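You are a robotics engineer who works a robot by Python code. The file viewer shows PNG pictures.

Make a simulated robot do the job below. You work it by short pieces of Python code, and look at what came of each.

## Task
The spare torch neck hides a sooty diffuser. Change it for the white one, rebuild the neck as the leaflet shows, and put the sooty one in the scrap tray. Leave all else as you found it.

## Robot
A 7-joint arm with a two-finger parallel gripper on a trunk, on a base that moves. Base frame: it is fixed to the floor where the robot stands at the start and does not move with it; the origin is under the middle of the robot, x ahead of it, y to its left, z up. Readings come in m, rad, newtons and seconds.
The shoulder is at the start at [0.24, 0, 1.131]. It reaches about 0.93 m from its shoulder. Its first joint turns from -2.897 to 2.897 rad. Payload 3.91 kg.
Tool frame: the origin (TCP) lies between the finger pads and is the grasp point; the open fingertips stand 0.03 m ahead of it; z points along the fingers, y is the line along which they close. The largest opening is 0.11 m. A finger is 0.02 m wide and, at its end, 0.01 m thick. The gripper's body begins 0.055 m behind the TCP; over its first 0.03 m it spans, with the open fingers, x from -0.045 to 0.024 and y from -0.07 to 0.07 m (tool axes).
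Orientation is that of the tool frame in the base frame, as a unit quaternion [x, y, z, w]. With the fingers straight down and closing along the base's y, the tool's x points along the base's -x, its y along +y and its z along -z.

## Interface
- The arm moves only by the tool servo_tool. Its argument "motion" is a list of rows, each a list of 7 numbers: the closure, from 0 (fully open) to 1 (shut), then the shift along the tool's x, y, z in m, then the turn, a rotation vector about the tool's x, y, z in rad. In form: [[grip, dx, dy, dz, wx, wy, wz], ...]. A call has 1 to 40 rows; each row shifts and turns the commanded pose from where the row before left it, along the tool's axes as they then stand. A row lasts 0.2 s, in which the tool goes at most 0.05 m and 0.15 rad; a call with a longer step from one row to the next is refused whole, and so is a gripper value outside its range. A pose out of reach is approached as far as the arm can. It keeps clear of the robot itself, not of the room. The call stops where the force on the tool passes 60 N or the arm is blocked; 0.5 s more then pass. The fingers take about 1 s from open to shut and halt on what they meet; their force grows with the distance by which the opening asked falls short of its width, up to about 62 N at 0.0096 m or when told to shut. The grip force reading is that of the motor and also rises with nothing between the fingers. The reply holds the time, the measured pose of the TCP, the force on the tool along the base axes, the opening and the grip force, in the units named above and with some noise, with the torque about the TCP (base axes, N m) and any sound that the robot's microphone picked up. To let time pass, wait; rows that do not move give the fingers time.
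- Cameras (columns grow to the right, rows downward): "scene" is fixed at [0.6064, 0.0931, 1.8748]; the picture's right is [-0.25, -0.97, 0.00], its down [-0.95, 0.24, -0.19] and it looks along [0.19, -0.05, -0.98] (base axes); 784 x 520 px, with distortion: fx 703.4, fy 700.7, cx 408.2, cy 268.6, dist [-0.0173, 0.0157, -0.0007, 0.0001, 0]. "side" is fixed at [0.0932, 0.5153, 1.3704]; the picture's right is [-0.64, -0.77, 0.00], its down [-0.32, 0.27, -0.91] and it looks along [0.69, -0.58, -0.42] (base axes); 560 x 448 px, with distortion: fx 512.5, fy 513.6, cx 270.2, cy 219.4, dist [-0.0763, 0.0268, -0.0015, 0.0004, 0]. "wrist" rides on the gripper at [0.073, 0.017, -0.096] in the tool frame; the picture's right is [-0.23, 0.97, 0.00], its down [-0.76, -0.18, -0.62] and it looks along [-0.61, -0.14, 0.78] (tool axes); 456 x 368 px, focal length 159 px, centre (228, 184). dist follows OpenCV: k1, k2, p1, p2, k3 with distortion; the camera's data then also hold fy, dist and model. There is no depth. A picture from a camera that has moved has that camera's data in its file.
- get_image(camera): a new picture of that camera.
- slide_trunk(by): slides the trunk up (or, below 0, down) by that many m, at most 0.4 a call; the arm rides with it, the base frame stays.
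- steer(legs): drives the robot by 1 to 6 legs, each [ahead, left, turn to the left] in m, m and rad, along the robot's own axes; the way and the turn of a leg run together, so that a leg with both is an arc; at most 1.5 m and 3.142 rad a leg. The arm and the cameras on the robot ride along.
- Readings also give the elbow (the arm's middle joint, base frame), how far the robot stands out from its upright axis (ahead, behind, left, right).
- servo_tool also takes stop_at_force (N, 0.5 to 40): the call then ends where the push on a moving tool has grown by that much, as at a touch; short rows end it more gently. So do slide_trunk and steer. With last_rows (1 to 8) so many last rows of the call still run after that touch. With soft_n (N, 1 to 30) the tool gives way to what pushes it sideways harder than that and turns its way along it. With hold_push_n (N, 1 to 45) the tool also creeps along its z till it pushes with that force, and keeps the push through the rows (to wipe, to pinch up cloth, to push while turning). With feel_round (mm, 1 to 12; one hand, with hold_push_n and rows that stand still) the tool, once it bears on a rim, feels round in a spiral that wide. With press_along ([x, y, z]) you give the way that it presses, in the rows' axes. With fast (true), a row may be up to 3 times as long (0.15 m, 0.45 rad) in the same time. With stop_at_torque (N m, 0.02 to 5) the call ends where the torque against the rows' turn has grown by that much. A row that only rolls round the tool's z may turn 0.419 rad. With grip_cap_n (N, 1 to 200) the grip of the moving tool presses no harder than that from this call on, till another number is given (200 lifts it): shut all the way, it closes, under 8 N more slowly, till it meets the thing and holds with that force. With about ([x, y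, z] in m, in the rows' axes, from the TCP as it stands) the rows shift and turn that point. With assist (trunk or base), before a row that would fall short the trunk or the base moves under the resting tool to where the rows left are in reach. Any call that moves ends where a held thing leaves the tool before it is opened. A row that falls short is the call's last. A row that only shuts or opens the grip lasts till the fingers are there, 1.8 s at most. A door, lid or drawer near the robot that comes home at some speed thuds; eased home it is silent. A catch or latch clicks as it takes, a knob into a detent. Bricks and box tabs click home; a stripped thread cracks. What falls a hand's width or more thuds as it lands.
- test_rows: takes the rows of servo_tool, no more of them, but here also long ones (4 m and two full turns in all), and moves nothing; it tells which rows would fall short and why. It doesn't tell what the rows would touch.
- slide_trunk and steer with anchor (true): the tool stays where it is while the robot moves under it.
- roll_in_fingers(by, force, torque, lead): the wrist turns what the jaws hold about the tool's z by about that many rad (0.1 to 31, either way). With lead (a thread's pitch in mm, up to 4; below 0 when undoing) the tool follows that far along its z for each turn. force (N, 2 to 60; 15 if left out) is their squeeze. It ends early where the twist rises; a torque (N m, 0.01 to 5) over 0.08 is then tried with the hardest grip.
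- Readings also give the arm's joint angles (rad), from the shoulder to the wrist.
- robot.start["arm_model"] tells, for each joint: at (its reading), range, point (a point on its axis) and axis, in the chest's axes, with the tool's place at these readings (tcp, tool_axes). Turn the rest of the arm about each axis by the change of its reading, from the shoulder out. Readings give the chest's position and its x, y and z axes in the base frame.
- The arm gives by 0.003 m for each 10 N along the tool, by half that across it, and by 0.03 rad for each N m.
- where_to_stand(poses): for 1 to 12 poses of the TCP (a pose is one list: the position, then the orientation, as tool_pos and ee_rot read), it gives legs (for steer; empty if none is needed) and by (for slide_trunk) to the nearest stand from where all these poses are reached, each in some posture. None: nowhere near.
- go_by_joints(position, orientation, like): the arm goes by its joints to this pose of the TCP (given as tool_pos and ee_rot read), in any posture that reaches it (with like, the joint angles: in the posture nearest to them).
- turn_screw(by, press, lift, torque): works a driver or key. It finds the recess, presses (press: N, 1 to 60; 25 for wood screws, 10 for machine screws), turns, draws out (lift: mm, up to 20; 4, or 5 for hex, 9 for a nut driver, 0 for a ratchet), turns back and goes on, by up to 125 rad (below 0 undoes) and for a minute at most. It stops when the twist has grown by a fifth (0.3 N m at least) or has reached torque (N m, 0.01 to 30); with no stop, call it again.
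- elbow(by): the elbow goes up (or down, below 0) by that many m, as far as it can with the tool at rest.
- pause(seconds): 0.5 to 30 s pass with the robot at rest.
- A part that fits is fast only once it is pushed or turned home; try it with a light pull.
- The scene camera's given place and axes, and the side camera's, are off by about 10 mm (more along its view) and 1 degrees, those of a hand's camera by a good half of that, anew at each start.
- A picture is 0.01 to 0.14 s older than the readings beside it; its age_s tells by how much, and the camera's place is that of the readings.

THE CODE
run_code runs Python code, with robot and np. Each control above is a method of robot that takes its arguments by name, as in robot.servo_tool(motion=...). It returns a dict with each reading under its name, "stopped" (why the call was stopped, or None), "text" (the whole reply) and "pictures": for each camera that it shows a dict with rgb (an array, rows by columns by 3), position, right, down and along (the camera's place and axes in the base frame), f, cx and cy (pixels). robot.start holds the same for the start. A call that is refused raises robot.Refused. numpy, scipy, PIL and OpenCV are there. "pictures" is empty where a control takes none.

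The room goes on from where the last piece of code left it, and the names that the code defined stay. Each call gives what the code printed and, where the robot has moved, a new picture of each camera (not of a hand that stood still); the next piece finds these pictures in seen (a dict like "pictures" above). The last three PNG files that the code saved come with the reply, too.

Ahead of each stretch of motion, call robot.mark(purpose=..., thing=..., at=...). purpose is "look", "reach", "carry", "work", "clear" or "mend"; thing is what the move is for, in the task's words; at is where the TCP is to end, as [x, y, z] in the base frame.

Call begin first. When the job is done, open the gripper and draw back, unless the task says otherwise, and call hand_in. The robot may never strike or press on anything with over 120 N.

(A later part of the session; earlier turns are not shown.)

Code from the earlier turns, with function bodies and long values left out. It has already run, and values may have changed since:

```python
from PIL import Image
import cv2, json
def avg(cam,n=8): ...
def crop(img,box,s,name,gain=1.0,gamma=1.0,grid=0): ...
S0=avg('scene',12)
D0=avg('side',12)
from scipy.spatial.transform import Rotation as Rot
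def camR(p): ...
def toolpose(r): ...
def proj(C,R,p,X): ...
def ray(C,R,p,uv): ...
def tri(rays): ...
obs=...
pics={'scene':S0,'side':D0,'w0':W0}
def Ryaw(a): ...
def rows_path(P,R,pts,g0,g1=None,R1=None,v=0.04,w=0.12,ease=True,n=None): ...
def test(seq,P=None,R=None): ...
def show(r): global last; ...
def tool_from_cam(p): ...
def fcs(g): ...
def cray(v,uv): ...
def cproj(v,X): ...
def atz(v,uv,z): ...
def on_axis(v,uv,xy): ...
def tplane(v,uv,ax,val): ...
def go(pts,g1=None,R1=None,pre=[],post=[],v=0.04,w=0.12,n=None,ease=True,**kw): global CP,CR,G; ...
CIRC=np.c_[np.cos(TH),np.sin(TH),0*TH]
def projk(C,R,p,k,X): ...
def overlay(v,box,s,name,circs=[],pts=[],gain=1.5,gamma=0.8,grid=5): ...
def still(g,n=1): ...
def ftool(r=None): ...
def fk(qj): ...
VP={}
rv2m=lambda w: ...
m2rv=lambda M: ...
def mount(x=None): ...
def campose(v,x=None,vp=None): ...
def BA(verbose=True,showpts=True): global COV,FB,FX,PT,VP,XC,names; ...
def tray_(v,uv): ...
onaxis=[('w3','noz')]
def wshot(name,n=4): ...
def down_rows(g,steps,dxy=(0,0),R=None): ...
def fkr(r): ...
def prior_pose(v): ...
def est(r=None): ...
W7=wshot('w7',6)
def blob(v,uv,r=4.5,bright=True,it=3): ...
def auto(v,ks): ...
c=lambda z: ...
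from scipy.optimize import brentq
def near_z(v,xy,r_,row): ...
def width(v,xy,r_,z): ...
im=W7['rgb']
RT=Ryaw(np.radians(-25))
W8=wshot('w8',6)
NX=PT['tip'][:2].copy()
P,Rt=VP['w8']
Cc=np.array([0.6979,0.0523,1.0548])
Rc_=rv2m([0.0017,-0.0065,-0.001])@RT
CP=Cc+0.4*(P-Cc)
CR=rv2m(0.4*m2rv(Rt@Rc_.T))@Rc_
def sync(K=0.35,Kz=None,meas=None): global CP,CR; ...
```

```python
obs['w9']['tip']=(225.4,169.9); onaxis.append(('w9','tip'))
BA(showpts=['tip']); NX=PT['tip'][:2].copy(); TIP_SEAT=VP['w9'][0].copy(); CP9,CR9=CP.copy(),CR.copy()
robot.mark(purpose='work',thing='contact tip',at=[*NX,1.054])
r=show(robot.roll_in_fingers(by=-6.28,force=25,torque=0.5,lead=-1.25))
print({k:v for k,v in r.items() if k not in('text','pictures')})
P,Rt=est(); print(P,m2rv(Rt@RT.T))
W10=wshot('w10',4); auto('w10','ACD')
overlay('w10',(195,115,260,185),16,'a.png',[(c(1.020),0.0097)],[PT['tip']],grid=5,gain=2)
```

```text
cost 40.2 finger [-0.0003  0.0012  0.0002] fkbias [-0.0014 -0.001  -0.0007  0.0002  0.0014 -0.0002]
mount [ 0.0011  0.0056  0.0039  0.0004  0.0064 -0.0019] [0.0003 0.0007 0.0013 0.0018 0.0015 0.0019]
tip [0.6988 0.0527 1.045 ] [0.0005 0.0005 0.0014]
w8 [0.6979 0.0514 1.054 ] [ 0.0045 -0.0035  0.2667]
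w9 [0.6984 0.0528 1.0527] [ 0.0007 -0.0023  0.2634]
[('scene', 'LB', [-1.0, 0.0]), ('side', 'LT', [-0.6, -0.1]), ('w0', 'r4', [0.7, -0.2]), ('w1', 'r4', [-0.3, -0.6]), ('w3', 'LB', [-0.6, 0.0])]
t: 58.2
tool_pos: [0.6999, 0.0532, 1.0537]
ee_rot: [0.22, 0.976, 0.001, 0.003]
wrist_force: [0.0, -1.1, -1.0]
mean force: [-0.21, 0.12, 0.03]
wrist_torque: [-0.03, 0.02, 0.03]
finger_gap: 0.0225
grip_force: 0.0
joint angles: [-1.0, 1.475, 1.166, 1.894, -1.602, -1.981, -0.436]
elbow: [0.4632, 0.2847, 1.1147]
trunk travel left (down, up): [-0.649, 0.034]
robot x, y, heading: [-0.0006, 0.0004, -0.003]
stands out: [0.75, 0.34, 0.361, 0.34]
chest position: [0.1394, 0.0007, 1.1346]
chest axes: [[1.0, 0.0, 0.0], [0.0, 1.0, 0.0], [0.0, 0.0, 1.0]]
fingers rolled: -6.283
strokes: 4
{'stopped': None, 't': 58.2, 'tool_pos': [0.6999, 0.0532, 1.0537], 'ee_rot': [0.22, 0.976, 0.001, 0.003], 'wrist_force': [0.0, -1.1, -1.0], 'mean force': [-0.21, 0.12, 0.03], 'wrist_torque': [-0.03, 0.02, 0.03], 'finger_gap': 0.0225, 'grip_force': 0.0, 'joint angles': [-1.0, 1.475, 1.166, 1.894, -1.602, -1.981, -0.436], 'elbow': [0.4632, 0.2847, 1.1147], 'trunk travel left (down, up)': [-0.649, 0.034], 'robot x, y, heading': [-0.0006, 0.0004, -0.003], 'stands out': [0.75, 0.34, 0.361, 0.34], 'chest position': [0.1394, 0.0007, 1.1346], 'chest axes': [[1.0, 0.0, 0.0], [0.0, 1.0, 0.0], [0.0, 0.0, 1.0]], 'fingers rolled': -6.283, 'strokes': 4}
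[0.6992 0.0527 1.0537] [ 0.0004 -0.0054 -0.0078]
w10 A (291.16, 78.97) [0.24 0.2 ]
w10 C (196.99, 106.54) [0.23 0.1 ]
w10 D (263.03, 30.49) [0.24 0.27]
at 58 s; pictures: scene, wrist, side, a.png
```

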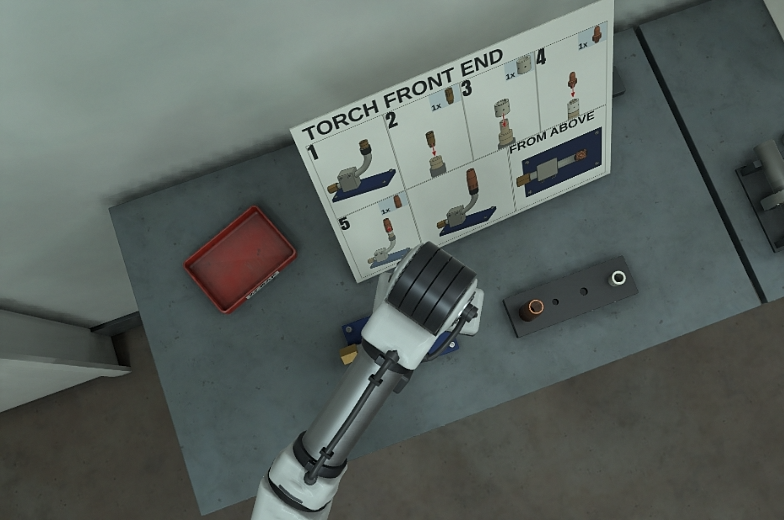

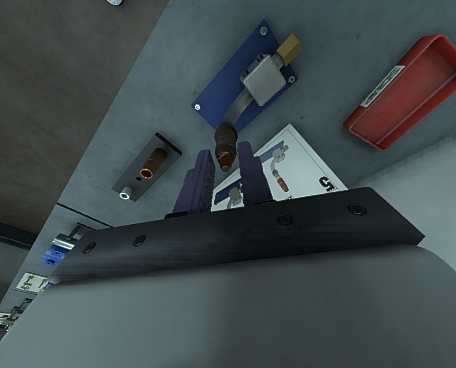

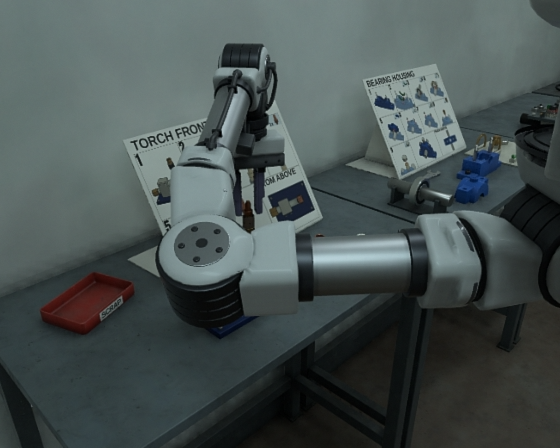

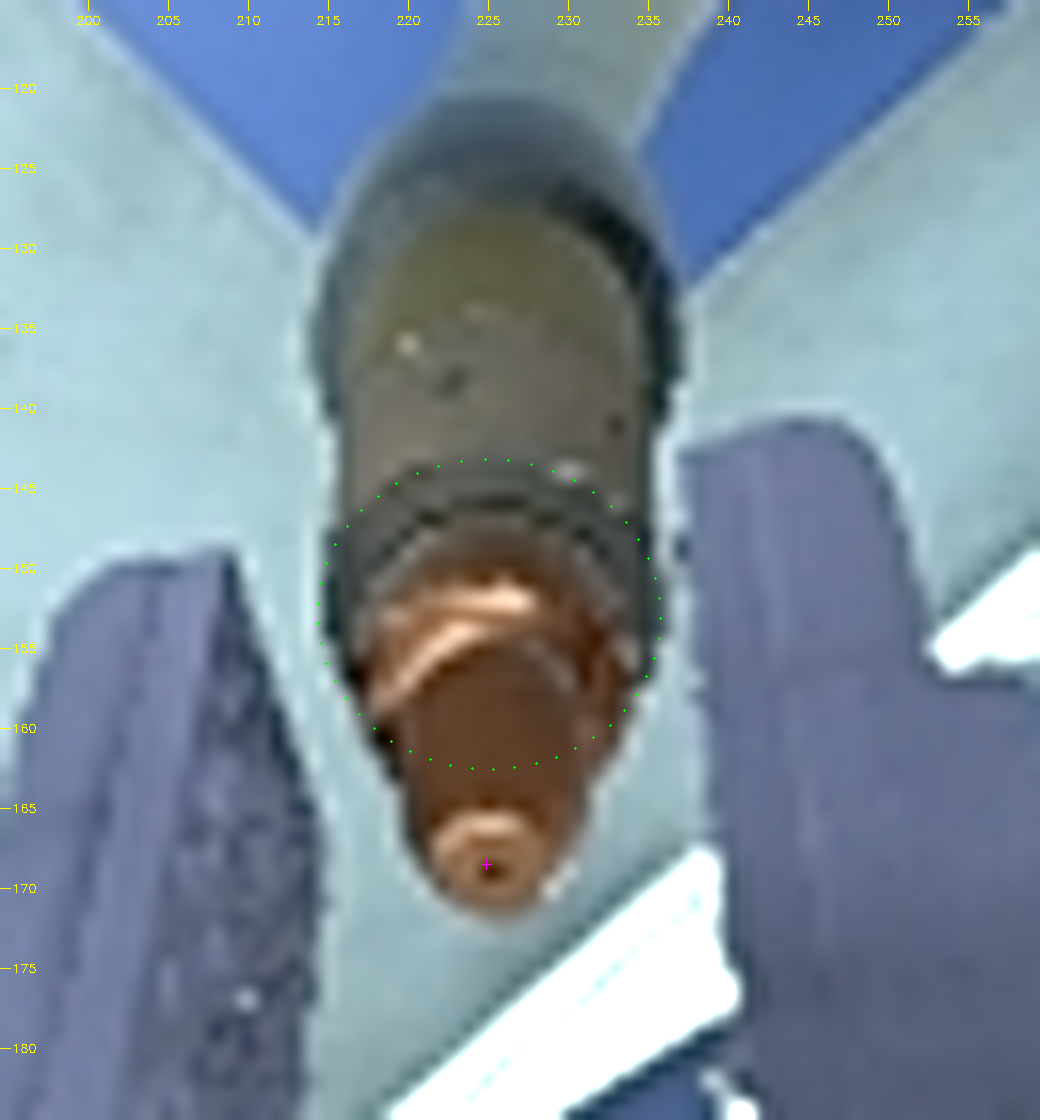

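```python
BA(showpts=['tip'])
for v,uv in [('w7',(224.1,160.7)),('w8',(227.2,168.6)),('w9',(225.4,169.9))]:
    print(v,on_axis(v,uv,NX), blob(v,uv,1.6,False))
u=blob('w10',(225.2,168.8),1.6,False); print(u,on_axis('w10',u,NX))
D10=avg('side',10); pics['side10']=D10
overlay('side10',(228,175,278,240),16,'a.png',[(c(1.020),0.0097),(c(1.030),0.008)],[PT['tip']],grid=5,gain=2)
crop(D10['rgb'],(228,175,278,240),16,'b.png',2.2,0.7,5)
a=np.hstack([crop(pics[v]['rgb'],(210,120,242,178),12,None,2.0,0.8,5) for v in('w8','w9','w10')]); Image.fromarray(a).save('c.png')
```

```text
cost 41.6 finger [-0.0003  0.0012  0.0002] fkbias [-0.0013 -0.0011 -0.0007  0.0001  0.0013 -0.0003]
mount [ 0.0011  0.0056  0.0038  0.0006  0.0065 -0.0018] [0.0003 0.0007 0.0013 0.0018 0.0015 0.0019]
tip [0.6988 0.0527 1.0451] [0.0005 0.0005 0.0014]
w9 [0.6985 0.0527 1.0527] [ 0.0007 -0.0024  0.2633]
w10 [0.699  0.0526 1.0537] [-0.0005 -0.0053  0.254 ]
[('scene', 'LB', [-1.0, 0.0]), ('side', 'LT', [-0.6, -0.1]), ('w0', 'r4', [0.7, -0.2]), ('w1', 'r4', [-0.3, -0.6]), ('w3', 'LB', [-0.6, 0.0])]
w7 (np.float64(1.0452682241150724), np.float64(1.7102516717228863e-05)) (224.44, 160.93)
w8 (np.float64(1.045272668995234), np.float64(1.8931441637447125e-05)) (227.34, 168.64)
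w9 (np.float64(1.0451288977952897), np.float64(7.36669075344869e-06)) (225.87, 170.43)
(225.48, 168.96) (np.float64(1.0454962884883021), np.float64(0.00022838939941517572))
at 58 s; pictures: a.png, b.png, c.png
```

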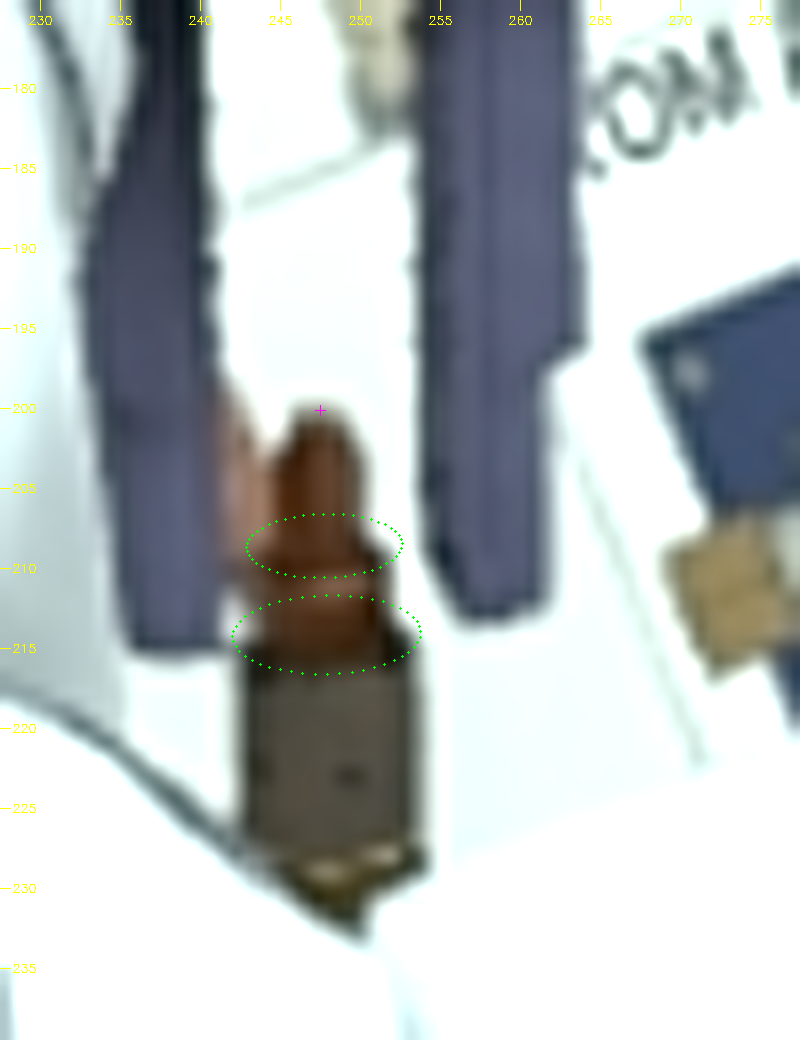

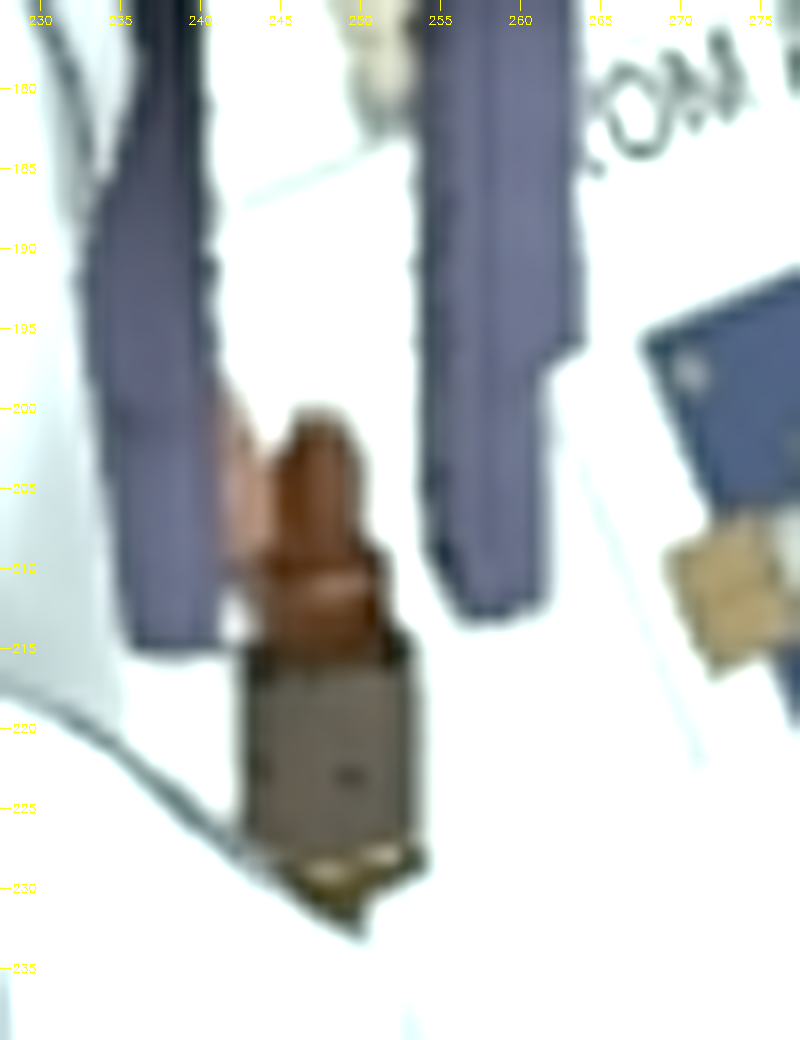

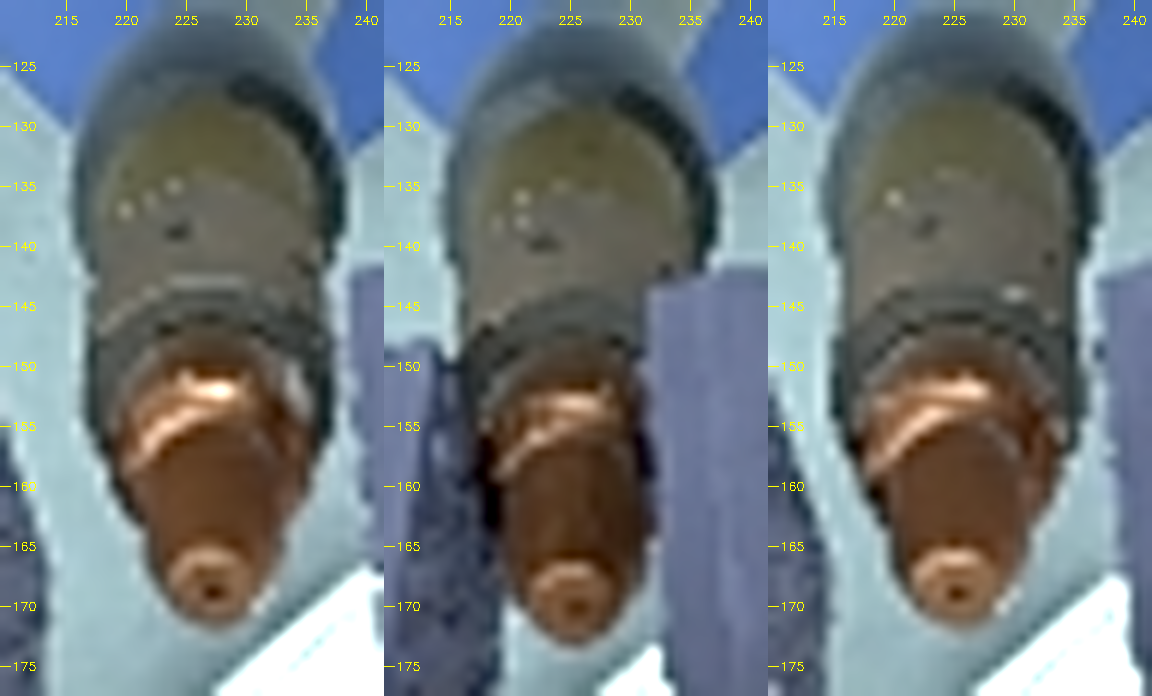

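```python
P,Rt=VP['w10']
CP=(CP9+[0,0,0.00125])*0.5+P*0.5; CR=Rot.from_matrix([CR9,Rt]).mean().as_matrix()
robot.mark(purpose='work',thing='contact tip',at=[*NX,1.066])
G=0.8
go([[*NX,1.0528]],g1=0.82,R1=RT,n=1,post=still(1.0,3),grip_cap_n=30)
sync(); print(ftool())
r=show(robot.servo_tool(motion=down_rows(1,[-0.001]*8+[-0.002]*3),stop_at_force=18))
CP=CP+[0,0,0.014]; print(r['stopped']); print(est())
W11=wshot('w11',4); D11=avg('side',6)
crop(W11['rgb'],(195,115,260,185),14,'a.png',2.0,0.8,5)
crop(D11['rgb'],(228,175,278,240),14,'b.png',2.2,0.7,5)
```

```text
t: 59.7
tool_pos: [0.6987, 0.0528, 1.054]
ee_rot: [0.219, 0.976, 0.002, 0.002]
wrist_force: [0.7, -0.8, 0.3]
mean force: [0.18, -0.22, 0.3]
wrist_torque: [-0.01, 0.0, 0.0]
finger_gap: 0.0136
grip_force: 30.6
joint angles: [-1.011, 1.491, 1.19, 1.897, -1.611, -1.955, -0.436]
elbow: [0.4588, 0.2855, 1.1193]
joints allow a turn about the tool's z of: [3.316, -2.618]
trunk travel left (down, up): [-0.649, 0.034]
robot x, y, heading: [-0.0006, 0.0004, -0.003]
stands out: [0.75, 0.34, 0.363, 0.34]
chest position: [0.1406, 0.0006, 1.1375]
chest axes: [[1.0, 0.0, 0.0], [0.0, 1.0, 0.0], [0.0, 0.0, 1.0]]
est [0.6989 0.0532 1.0513] minus cmd (mm) [ 0.1  0.4 -1.5] rot [ 0.0025 -0.0044 -0.0054]
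(array([-0.9756, -0.4228, -0.2991]), array([ 0.009 , -0.0043, -0.    ]))
t: 62.8
tool_pos: [0.6985, 0.0534, 1.0671]
ee_rot: [0.218, 0.976, 0.002, 0.001]
wrist_force: [3.2, -0.3, -2.6]
wrist_torque: [-0.05, -0.07, 0.04]
finger_gap: 0.0087
grip_force: 29.8
joint angles: [-1.073, 1.726, 1.328, 1.883, -1.792, -1.749, -0.408]
elbow: [0.4399, 0.2958, 1.2019]
joints allow a turn about the tool's z of: [3.316, -2.618]
trunk travel left (down, up): [-0.649, 0.034]
robot x, y, heading: [-0.0006, 0.0004, -0.003]
stands out: [0.75, 0.34, 0.362, 0.34]
chest position: [0.1402, 0.0002, 1.1346]
chest axes: [[1.0, 0.0, -0.0004], [0.0, 1.0, 0.0], [0.0004, 0.0, 1.0]]
None
(array([0.6987, 0.0528, 1.0653]), array([[-0.9046,  0.4262,  0.0031],
       [ 0.4262,  0.9046,  0.0027],
       [-0.0017,  0.0037, -1.    ]]))
at 63 s; pictures: scene, wrist, side, a.png, b.png
```

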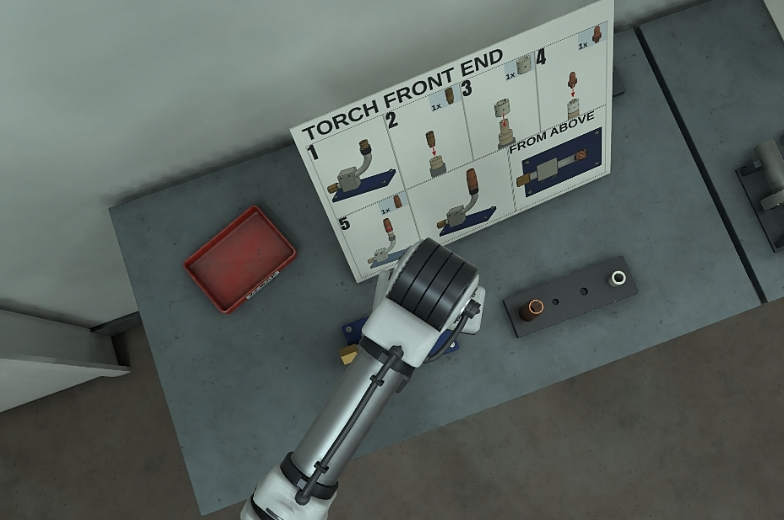

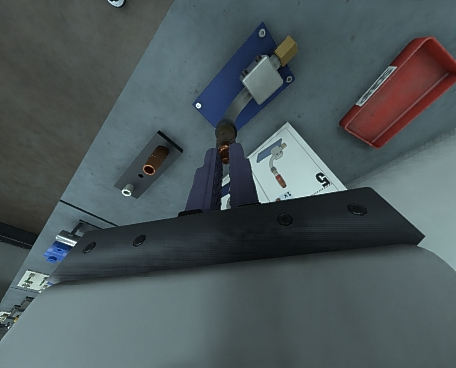

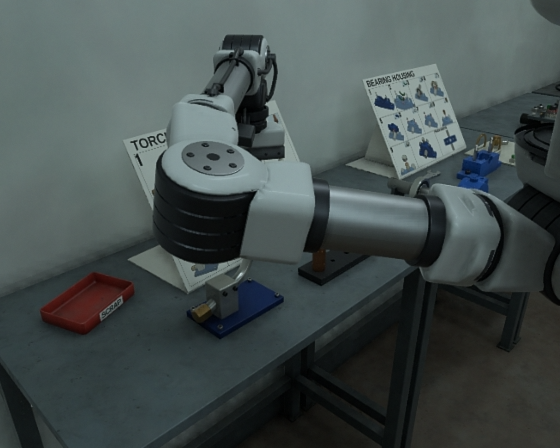

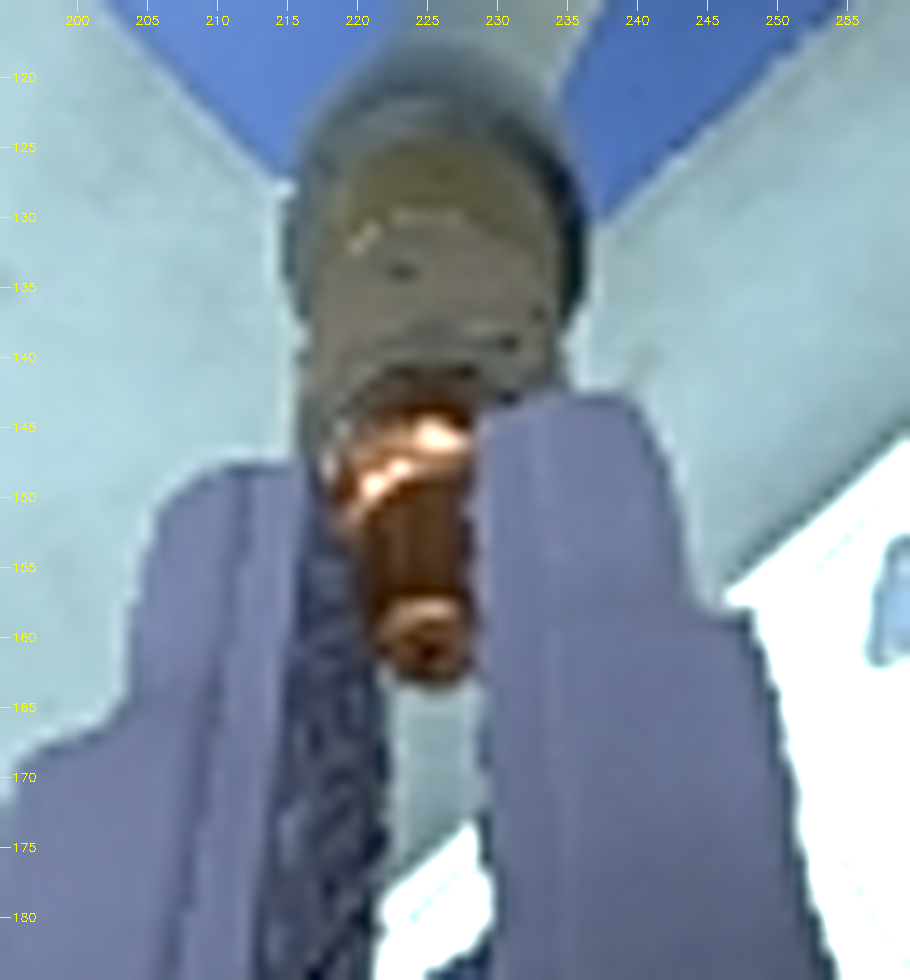

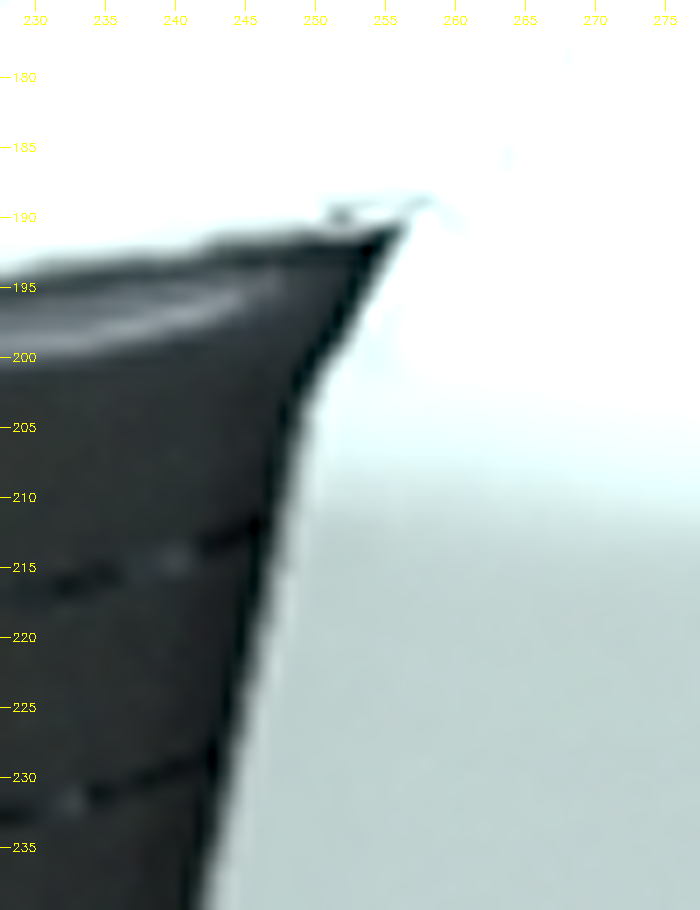

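```python
sync(K=0.2)
robot.mark(purpose='mend',thing='contact tip',at=[*NX,1.0525])
G=0.8
go([[*NX,1.0525]],g1=0.8,R1=RT,n=2,pre=still(0.8,1),post=still(1.0,4),grip_cap_n=200)
sync(); print(ftool())
W12=wshot('w12',4); auto('w12','ACD')
robot.mark(purpose='work',thing='contact tip',at=[*NX,1.0525])
r=show(robot.servo_tool(motion=[[1,0,0,0,0,0,-0.09]]*6,stop_at_torque=0.4))
print(r['stopped'],ftool())
W13=wshot('w13',4)
a=np.hstack([crop(pics[v]['rgb'],(205,120,245,178),15,None,2.2,0.8,5) for v in('w12','w13')]); Image.fromarray(a).save('c.png')
```

```text
est [0.6987 0.0528 1.0653] minus cmd (mm) [-0.1 -0.  -0.9] rot [ 0.0018 -0.0016 -0.0021]
t: 65.9
tool_pos: [0.6979, 0.0531, 1.0537]
ee_rot: [0.216, 0.976, 0.001, 0.001]
wrist_force: [0.1, 2.0, 0.1]
mean force: [1.56, 2.14, 0.16]
wrist_torque: [0.15, -0.03, 0.0]
finger_gap: 0.0132
grip_force: 62.0
joint angles: [-1.075, 1.705, 1.347, 1.895, -1.77, -1.737, -0.415]
elbow: [0.4419, 0.2948, 1.1943]
joints allow a turn about the tool's z of: [3.316, -2.618]
trunk travel left (down, up): [-0.651, 0.032]
robot x, y, heading: [-0.0006, 0.0004, -0.003]
stands out: [0.75, 0.34, 0.363, 0.34]
chest position: [0.1399, 0.0004, 1.1346]
chest axes: [[1.0, 0.0001, 0.0], [-0.0001, 1.0, -0.0002], [0.0, 0.0002, 1.0]]
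est [0.6986 0.0527 1.0528] minus cmd (mm) [-0.2 -0.   0.3] rot [ 0.0011 -0.001  -0.0002]
(array([ 0.7531,  1.8557, -0.0967]), array([-0.1487,  0.0361,  0.0003]))
w12 A (291.57, 80.15) [ 0.03 -0.32]
w12 C (197.01, 106.99) [-0.26 -0.17]
w12 D (263.96, 31.58) [ 0.08 -0.37]
t: 67.5
tool_pos: [0.6979, 0.0528, 1.0538]
ee_rot: [-0.05, 0.999, 0.001, 0.001]
wrist_force: [0.3, 0.6, 1.9]
wrist_torque: [0.06, 0.01, -0.04]
finger_gap: 0.0132
grip_force: 62.2
joint angles: [-1.082, 1.747, 1.379, 1.894, -1.798, -1.695, -0.942]
elbow: [0.4362, 0.2933, 1.2038]
joints allow a turn about the tool's z of: [3.84, -2.094]
trunk travel left (down, up): [-0.651, 0.032]
robot x, y, heading: [-0.0006, 0.0004, -0.003]
stands out: [0.75, 0.34, 0.365, 0.34]
chest position: [0.1398, -0.0001, 1.1356]
chest axes: [[1.0, -0.0002, 0.0001], [0.0002, 1.0, 0.0], [-0.0001, 0.0, 1.0]]
None (array([-0.3624,  0.5706, -1.8982]), array([-0.0606,  0.0039,  0.0401]))
at 67 s; pictures: scene, wrist, side, c.png
```

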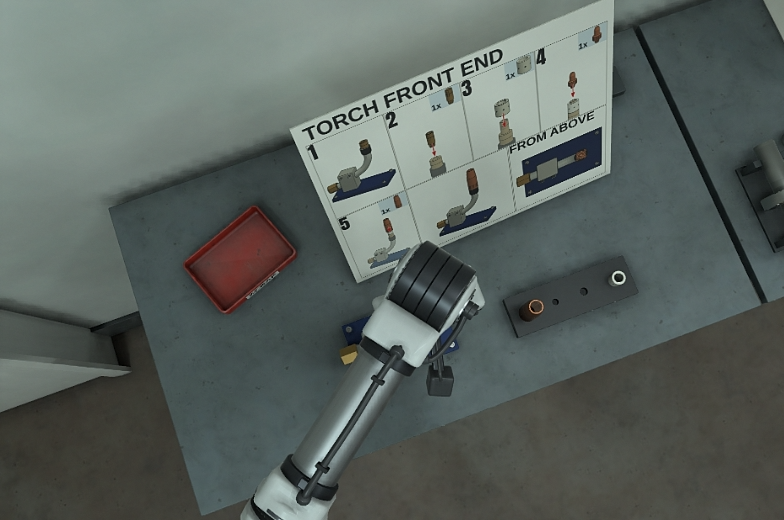

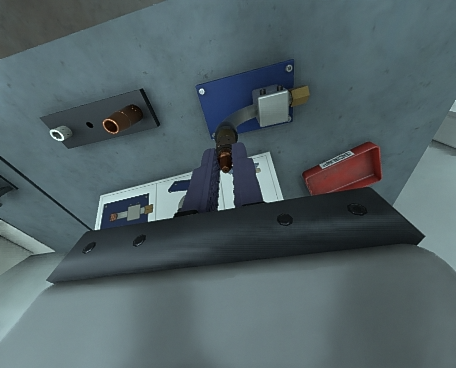

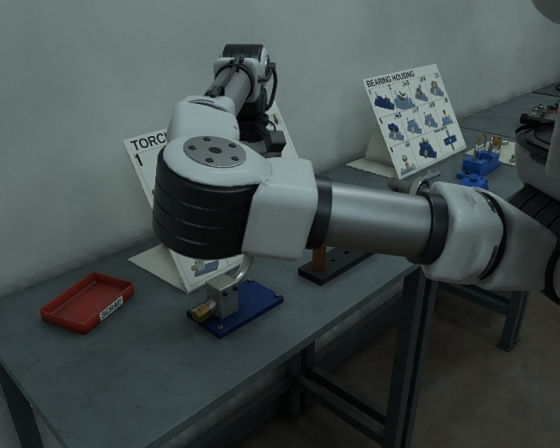

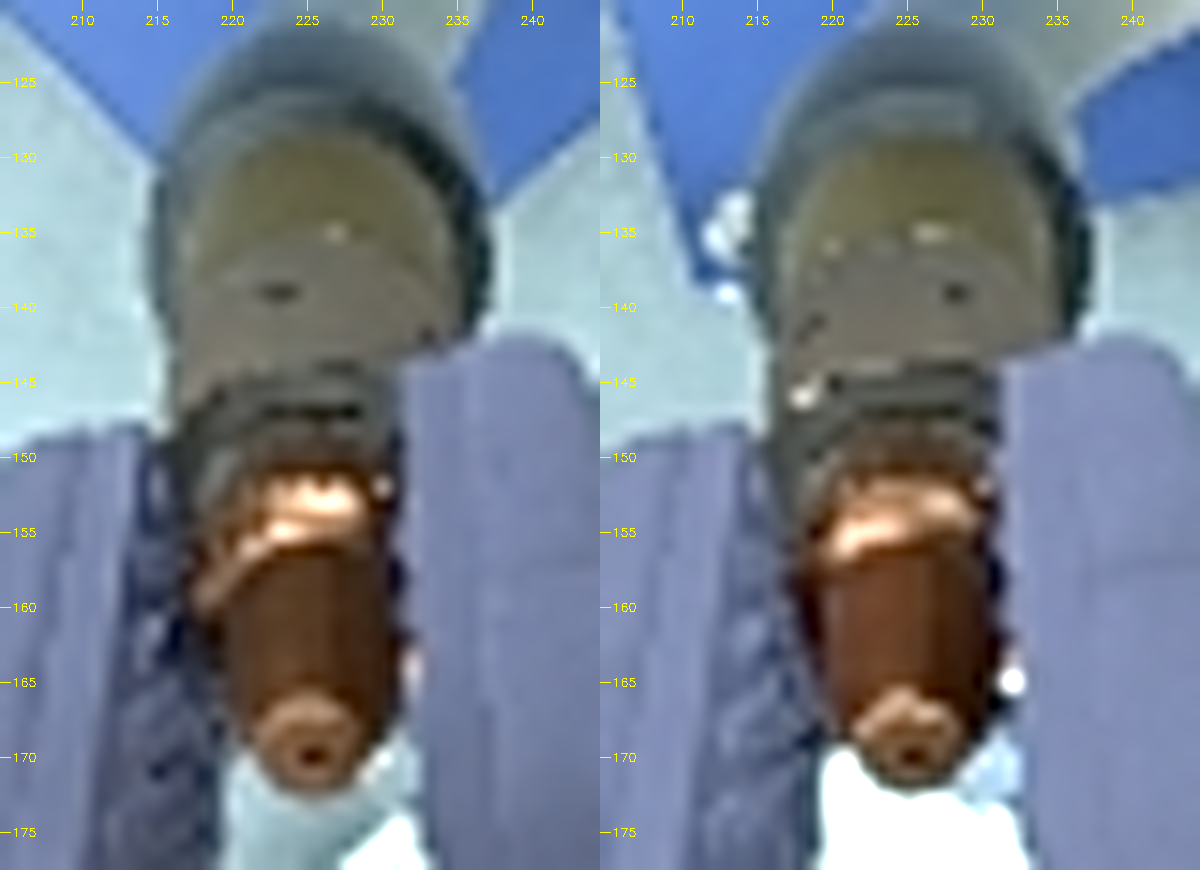

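```python
r=show(robot.servo_tool(motion=[[1,0,0,0,0,0,-0.2]]*9+still(1,4),stop_at_torque=0.1))
print(r['stopped'],ftool()); print(est())
W14=wshot('w14',4)
a=np.hstack([crop(pics[v]['rgb'],(205,120,245,178),15,None,2.2,0.8,5) for v in('w13','w14')]); Image.fromarray(a).save('c.png')
```

```text
t: 70.1
tool_pos: [0.7, 0.0524, 1.0544]
ee_rot: [0.816, -0.578, 0.001, 0.001]
wrist_force: [4.5, -1.7, 0.1]
mean force: [3.85, -1.42, 0.22]
wrist_torque: [-0.01, 0.02, 0.01]
finger_gap: 0.0132
grip_force: 61.5
joint angles: [-1.107, 1.909, 1.487, 1.892, -1.918, -1.539, -2.705]
elbow: [0.4215, 0.2878, 1.2572]
joints allow a turn about the tool's z of: [5.76, -0.349]
trunk travel left (down, up): [-0.651, 0.032]
robot x, y, heading: [-0.0006, 0.0004, -0.003]
stands out: [0.76, 0.34, 0.362, 0.34]
chest position: [0.1394, 0.0005, 1.1361]
chest axes: [[1.0, 0.0, -0.0003], [0.0, 1.0, 0.0001], [0.0003, -0.0001, 1.0]]
None (array([ 3.097 , -3.681 , -0.0931]), array([-0.0222,  0.0028, -0.0101]))
(array([0.6995, 0.0526, 1.0539]), array([[ 0.3329, -0.9429,  0.0005],
       [-0.9429, -0.3329, -0.002 ],
       [ 0.0021,  0.0002, -1.    ]]))
at 70 s; pictures: scene, wrist, side, c.png
```

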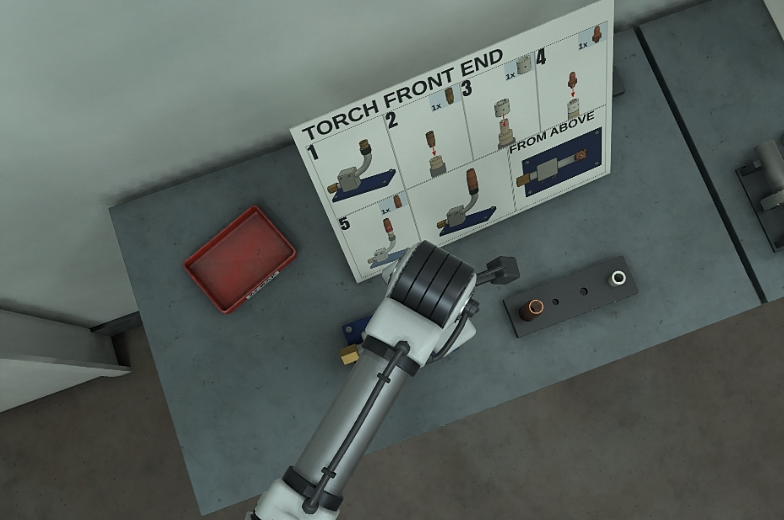

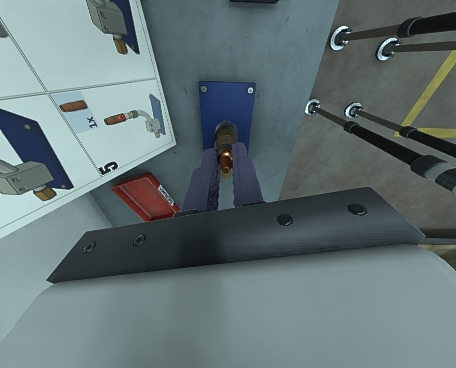

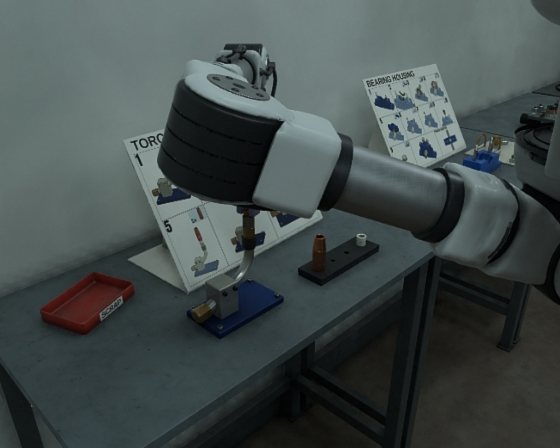

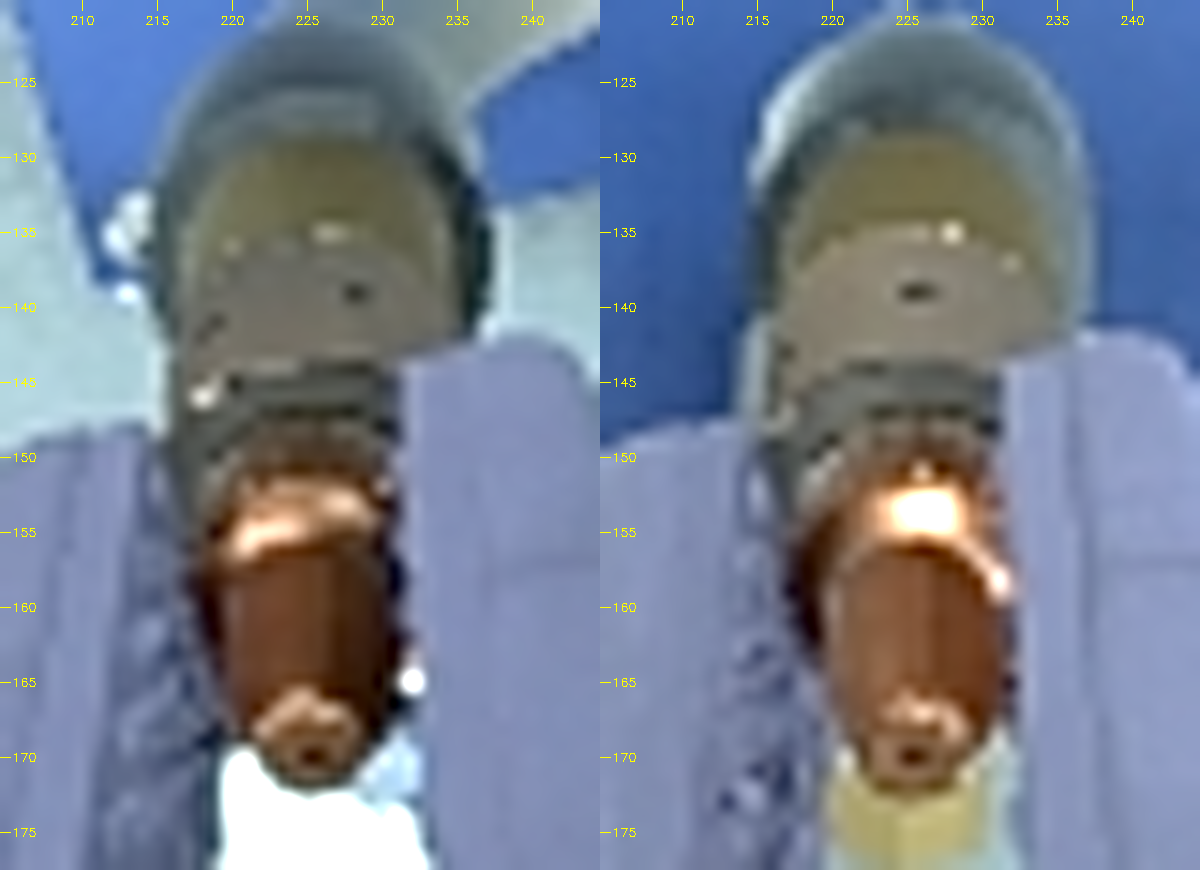

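```python
auto('w11','ACD'); auto('w13','ACD'); auto('w14','BC')
BA(showpts=['tip'])
def sub(v,box,s=8): return crop(pics[v]['rgb'],box,s,None,2.0,0.8).astype(np.float32)
for v in ['w7','w8','w9','w10','w11','w12','w13','w14']:
    P,Rt=VP[v]; u0=cproj(v,[*NX,1.0455])[0]
    g=pics[v]['rgb'][...,0]; x0,y0=np.round(u0).astype(int); a=cv2.resize(g[y0-4:y0+5,x0-4:x0+5],None,fx=10,fy=10,interpolation=cv2.INTER_CUBIC)
    sub_=a[25:65,25:65]; iy,ix=np.unravel_index(sub_.argmin(),sub_.shape); u=(x0-4+(ix+25+.5)/10-.5,y0-4+(iy+25+.5)/10-.5)
    uh=blob(v,cproj(v,[*NX,1.0455])[0]*0+u,1.5,False,1)
    print(v,P,np.round(u,2),on_axis(v,u,NX))
overlay('w13',(40,40,330,200),4.5,'a.png',[],[PT[k] for k in ('A','B','C','D','h2','r4','r1','r3','dif')],grid=10)
overlay('w14',(0,20,280,230),5,'b.png',[],[PT[k] for k in ('A','B','C','D','LB')],grid=10,gain=1.2)
D14=avg('side',8); crop(D14['rgb'],(228,195,278,260),14,'c.png',2.2,0.7,5)
```

```text
w11 A (288.64, 78.9) [ 0.17 -0.27]
w11 C (198.01, 105.15) [ 0.09 -0.27]
w11 D (261.59, 32.57) [ 0.14 -0.24]
w13 A (285.2, 117.33) [-2.45 -1.75]
w13 C (201.32, 90.98) [0.05 0.39]
w13 D (288.93, 67.8) [ 0.35 -0.79]
w14 B (203.42, 88.48) [-0.18  0.78]
w14 C (249.97, 89.87) [-0.06  0.89]
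cost 82.0 finger [-0.0003  0.0013  0.0002] fkbias [-0.0012 -0.001  -0.0004  0.      0.0009 -0.0001]
mount [ 0.0009  0.0057  0.0032  0.0005  0.0071 -0.0016] [0.0003 0.0007 0.0011 0.0017 0.0013 0.0016]
tip [0.6986 0.053  1.0457] [0.0004 0.0004 0.0013]
w13 [0.6992 0.0525 1.0534] [ 0.002  -0.0021  0.7972]
w14 [0.6994 0.0524 1.0539] [-0.0017  0.0027  2.6084]
[('scene', 'LB', [-1.0, 0.0]), ('side', 'LT', [-0.7, -0.1]), ('w0', 'r4', [0.7, -0.2]), ('w1', 'r4', [-0.3, -0.6]), ('w3', 'LB', [-0.6, 0.0]), ('w13', 'A', [2.4, 1.3]), ('w13', 'C', [-0.1, -0.7])]
w7 [0.6996 0.0537 1.067 ] [224.25 161.05] (np.float64(1.0457801759285499), np.float64(8.711356835980372e-05))
w8 [0.698  0.0515 1.0541] [227.25 168.95] (np.float64(1.0458024901877037), np.float64(0.00010929195503607206))
w9 [0.6985 0.0528 1.0528] [225.75 170.15] (np.float64(1.0455065020542877), np.float64(0.00031431866636785646))
w10 [0.699  0.0527 1.0538] [225.25 169.05] (np.float64(1.0456675533678528), np.float64(8.136520261229394e-05))
w11 [0.6988 0.0527 1.0654] [225.15 161.15] (np.float64(1.0448519973462091), np.float64(0.00014087178922754601))
w12 [0.6988 0.0527 1.0528] [225.35 169.95] (np.float64(1.0457653356496739), np.float64(6.483369777908936e-05))
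w13 [0.6992 0.0525 1.0534] [225.35 169.95] (np.float64(1.0469388016878298), np.float64(6.211574947145955e-05))
w14 [0.6994 0.0524 1.0539] [225.35 169.95] (np.float64(1.0462920342557165), np.float64(0.0004714668374342674))
at 70 s; pictures: a.png, b.png, c.png
```

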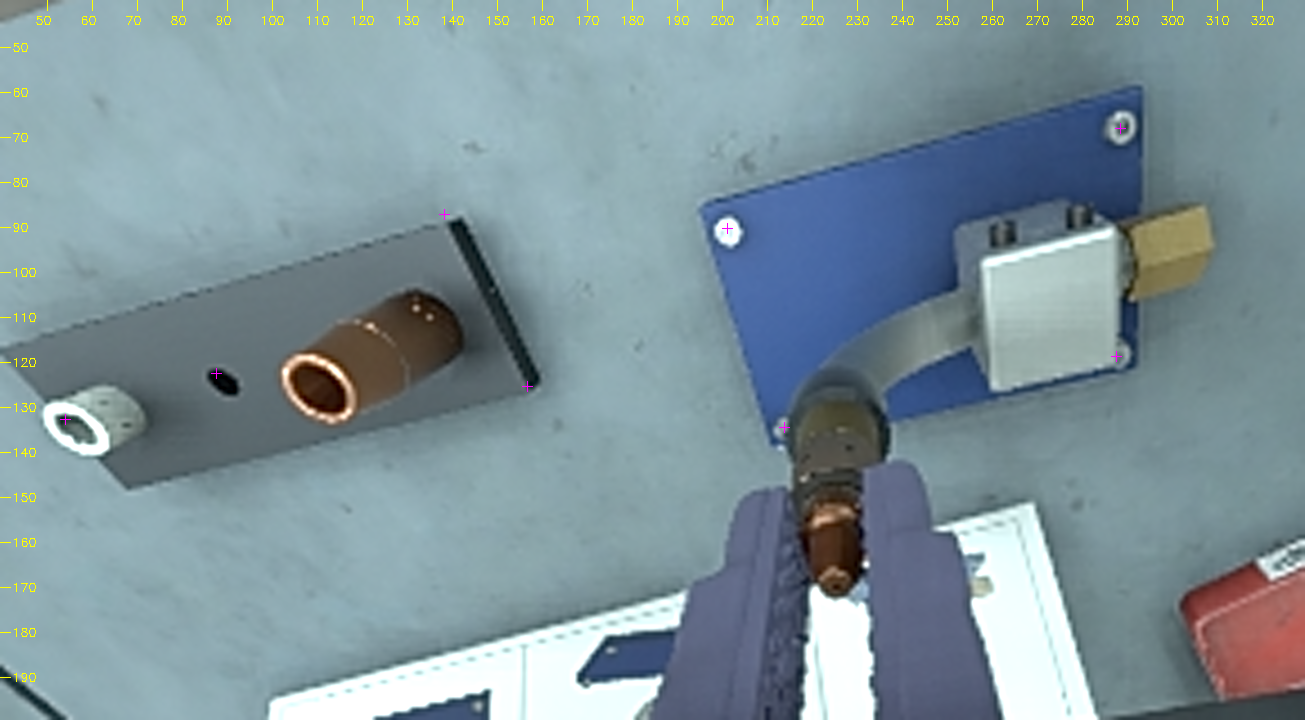

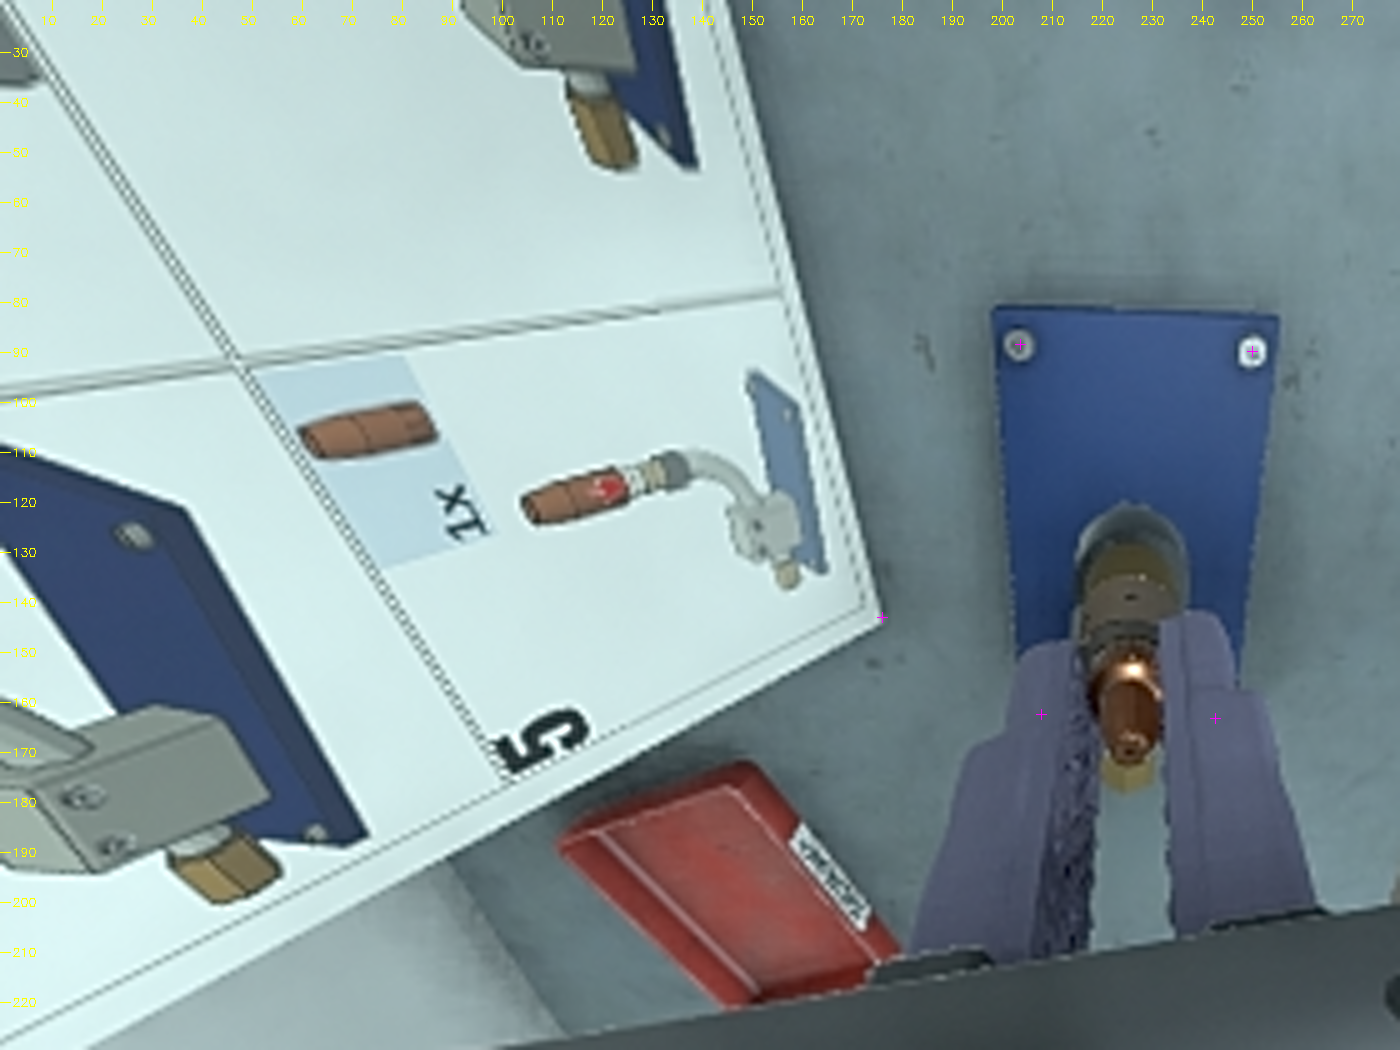

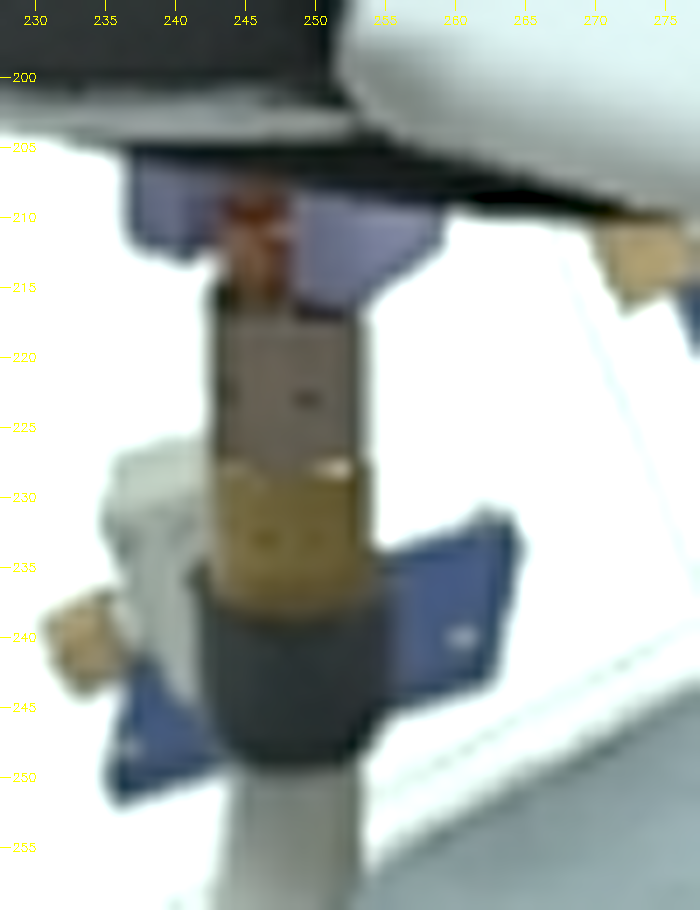

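```python
del obs['w13']['A']
CR=CR@rv2m([0,0,-0.54-1.8]); G=1.0
r=show(robot.servo_tool(motion=down_rows(1,[-0.001]*9),stop_at_force=22))
print(r['stopped']); print(est())
W15=wshot('w15',4)
a=np.hstack([crop(pics[v]['rgb'],(205,120,245,178),15,None,2.2,0.8,5) for v in('w14','w15')]); Image.fromarray(a).save('c.png')
```

```text
t: 72.1
tool_pos: [0.7001, 0.0525, 1.0545]
ee_rot: [0.816, -0.578, 0.0, 0.002]
wrist_force: [2.9, -2.6, -19.9]
wrist_torque: [-0.07, -0.12, -0.03]
finger_gap: 0.0132
grip_force: 62.0
joint angles: [-1.108, 1.909, 1.484, 1.892, -1.922, -1.543, -2.705]
elbow: [0.4215, 0.2878, 1.2572]
joints allow a turn about the tool's z of: [5.76, -0.349]
trunk travel left (down, up): [-0.651, 0.032]
robot x, y, heading: [-0.0006, 0.0004, -0.003]
stands out: [0.761, 0.34, 0.363, 0.34]
chest position: [0.1418, 0.0002, 1.1364]
chest axes: [[1.0, 0.0, -0.0017], [0.0, 1.0, 0.0001], [0.0017, -0.0001, 1.0]]
None
(array([0.6987, 0.0525, 1.0546]), array([[ 0.3327, -0.943 , -0.0023],
       [-0.943 , -0.3327, -0.0026],
       [ 0.0017,  0.003 , -1.    ]]))
at 72 s; pictures: scene, wrist, side, c.png
```

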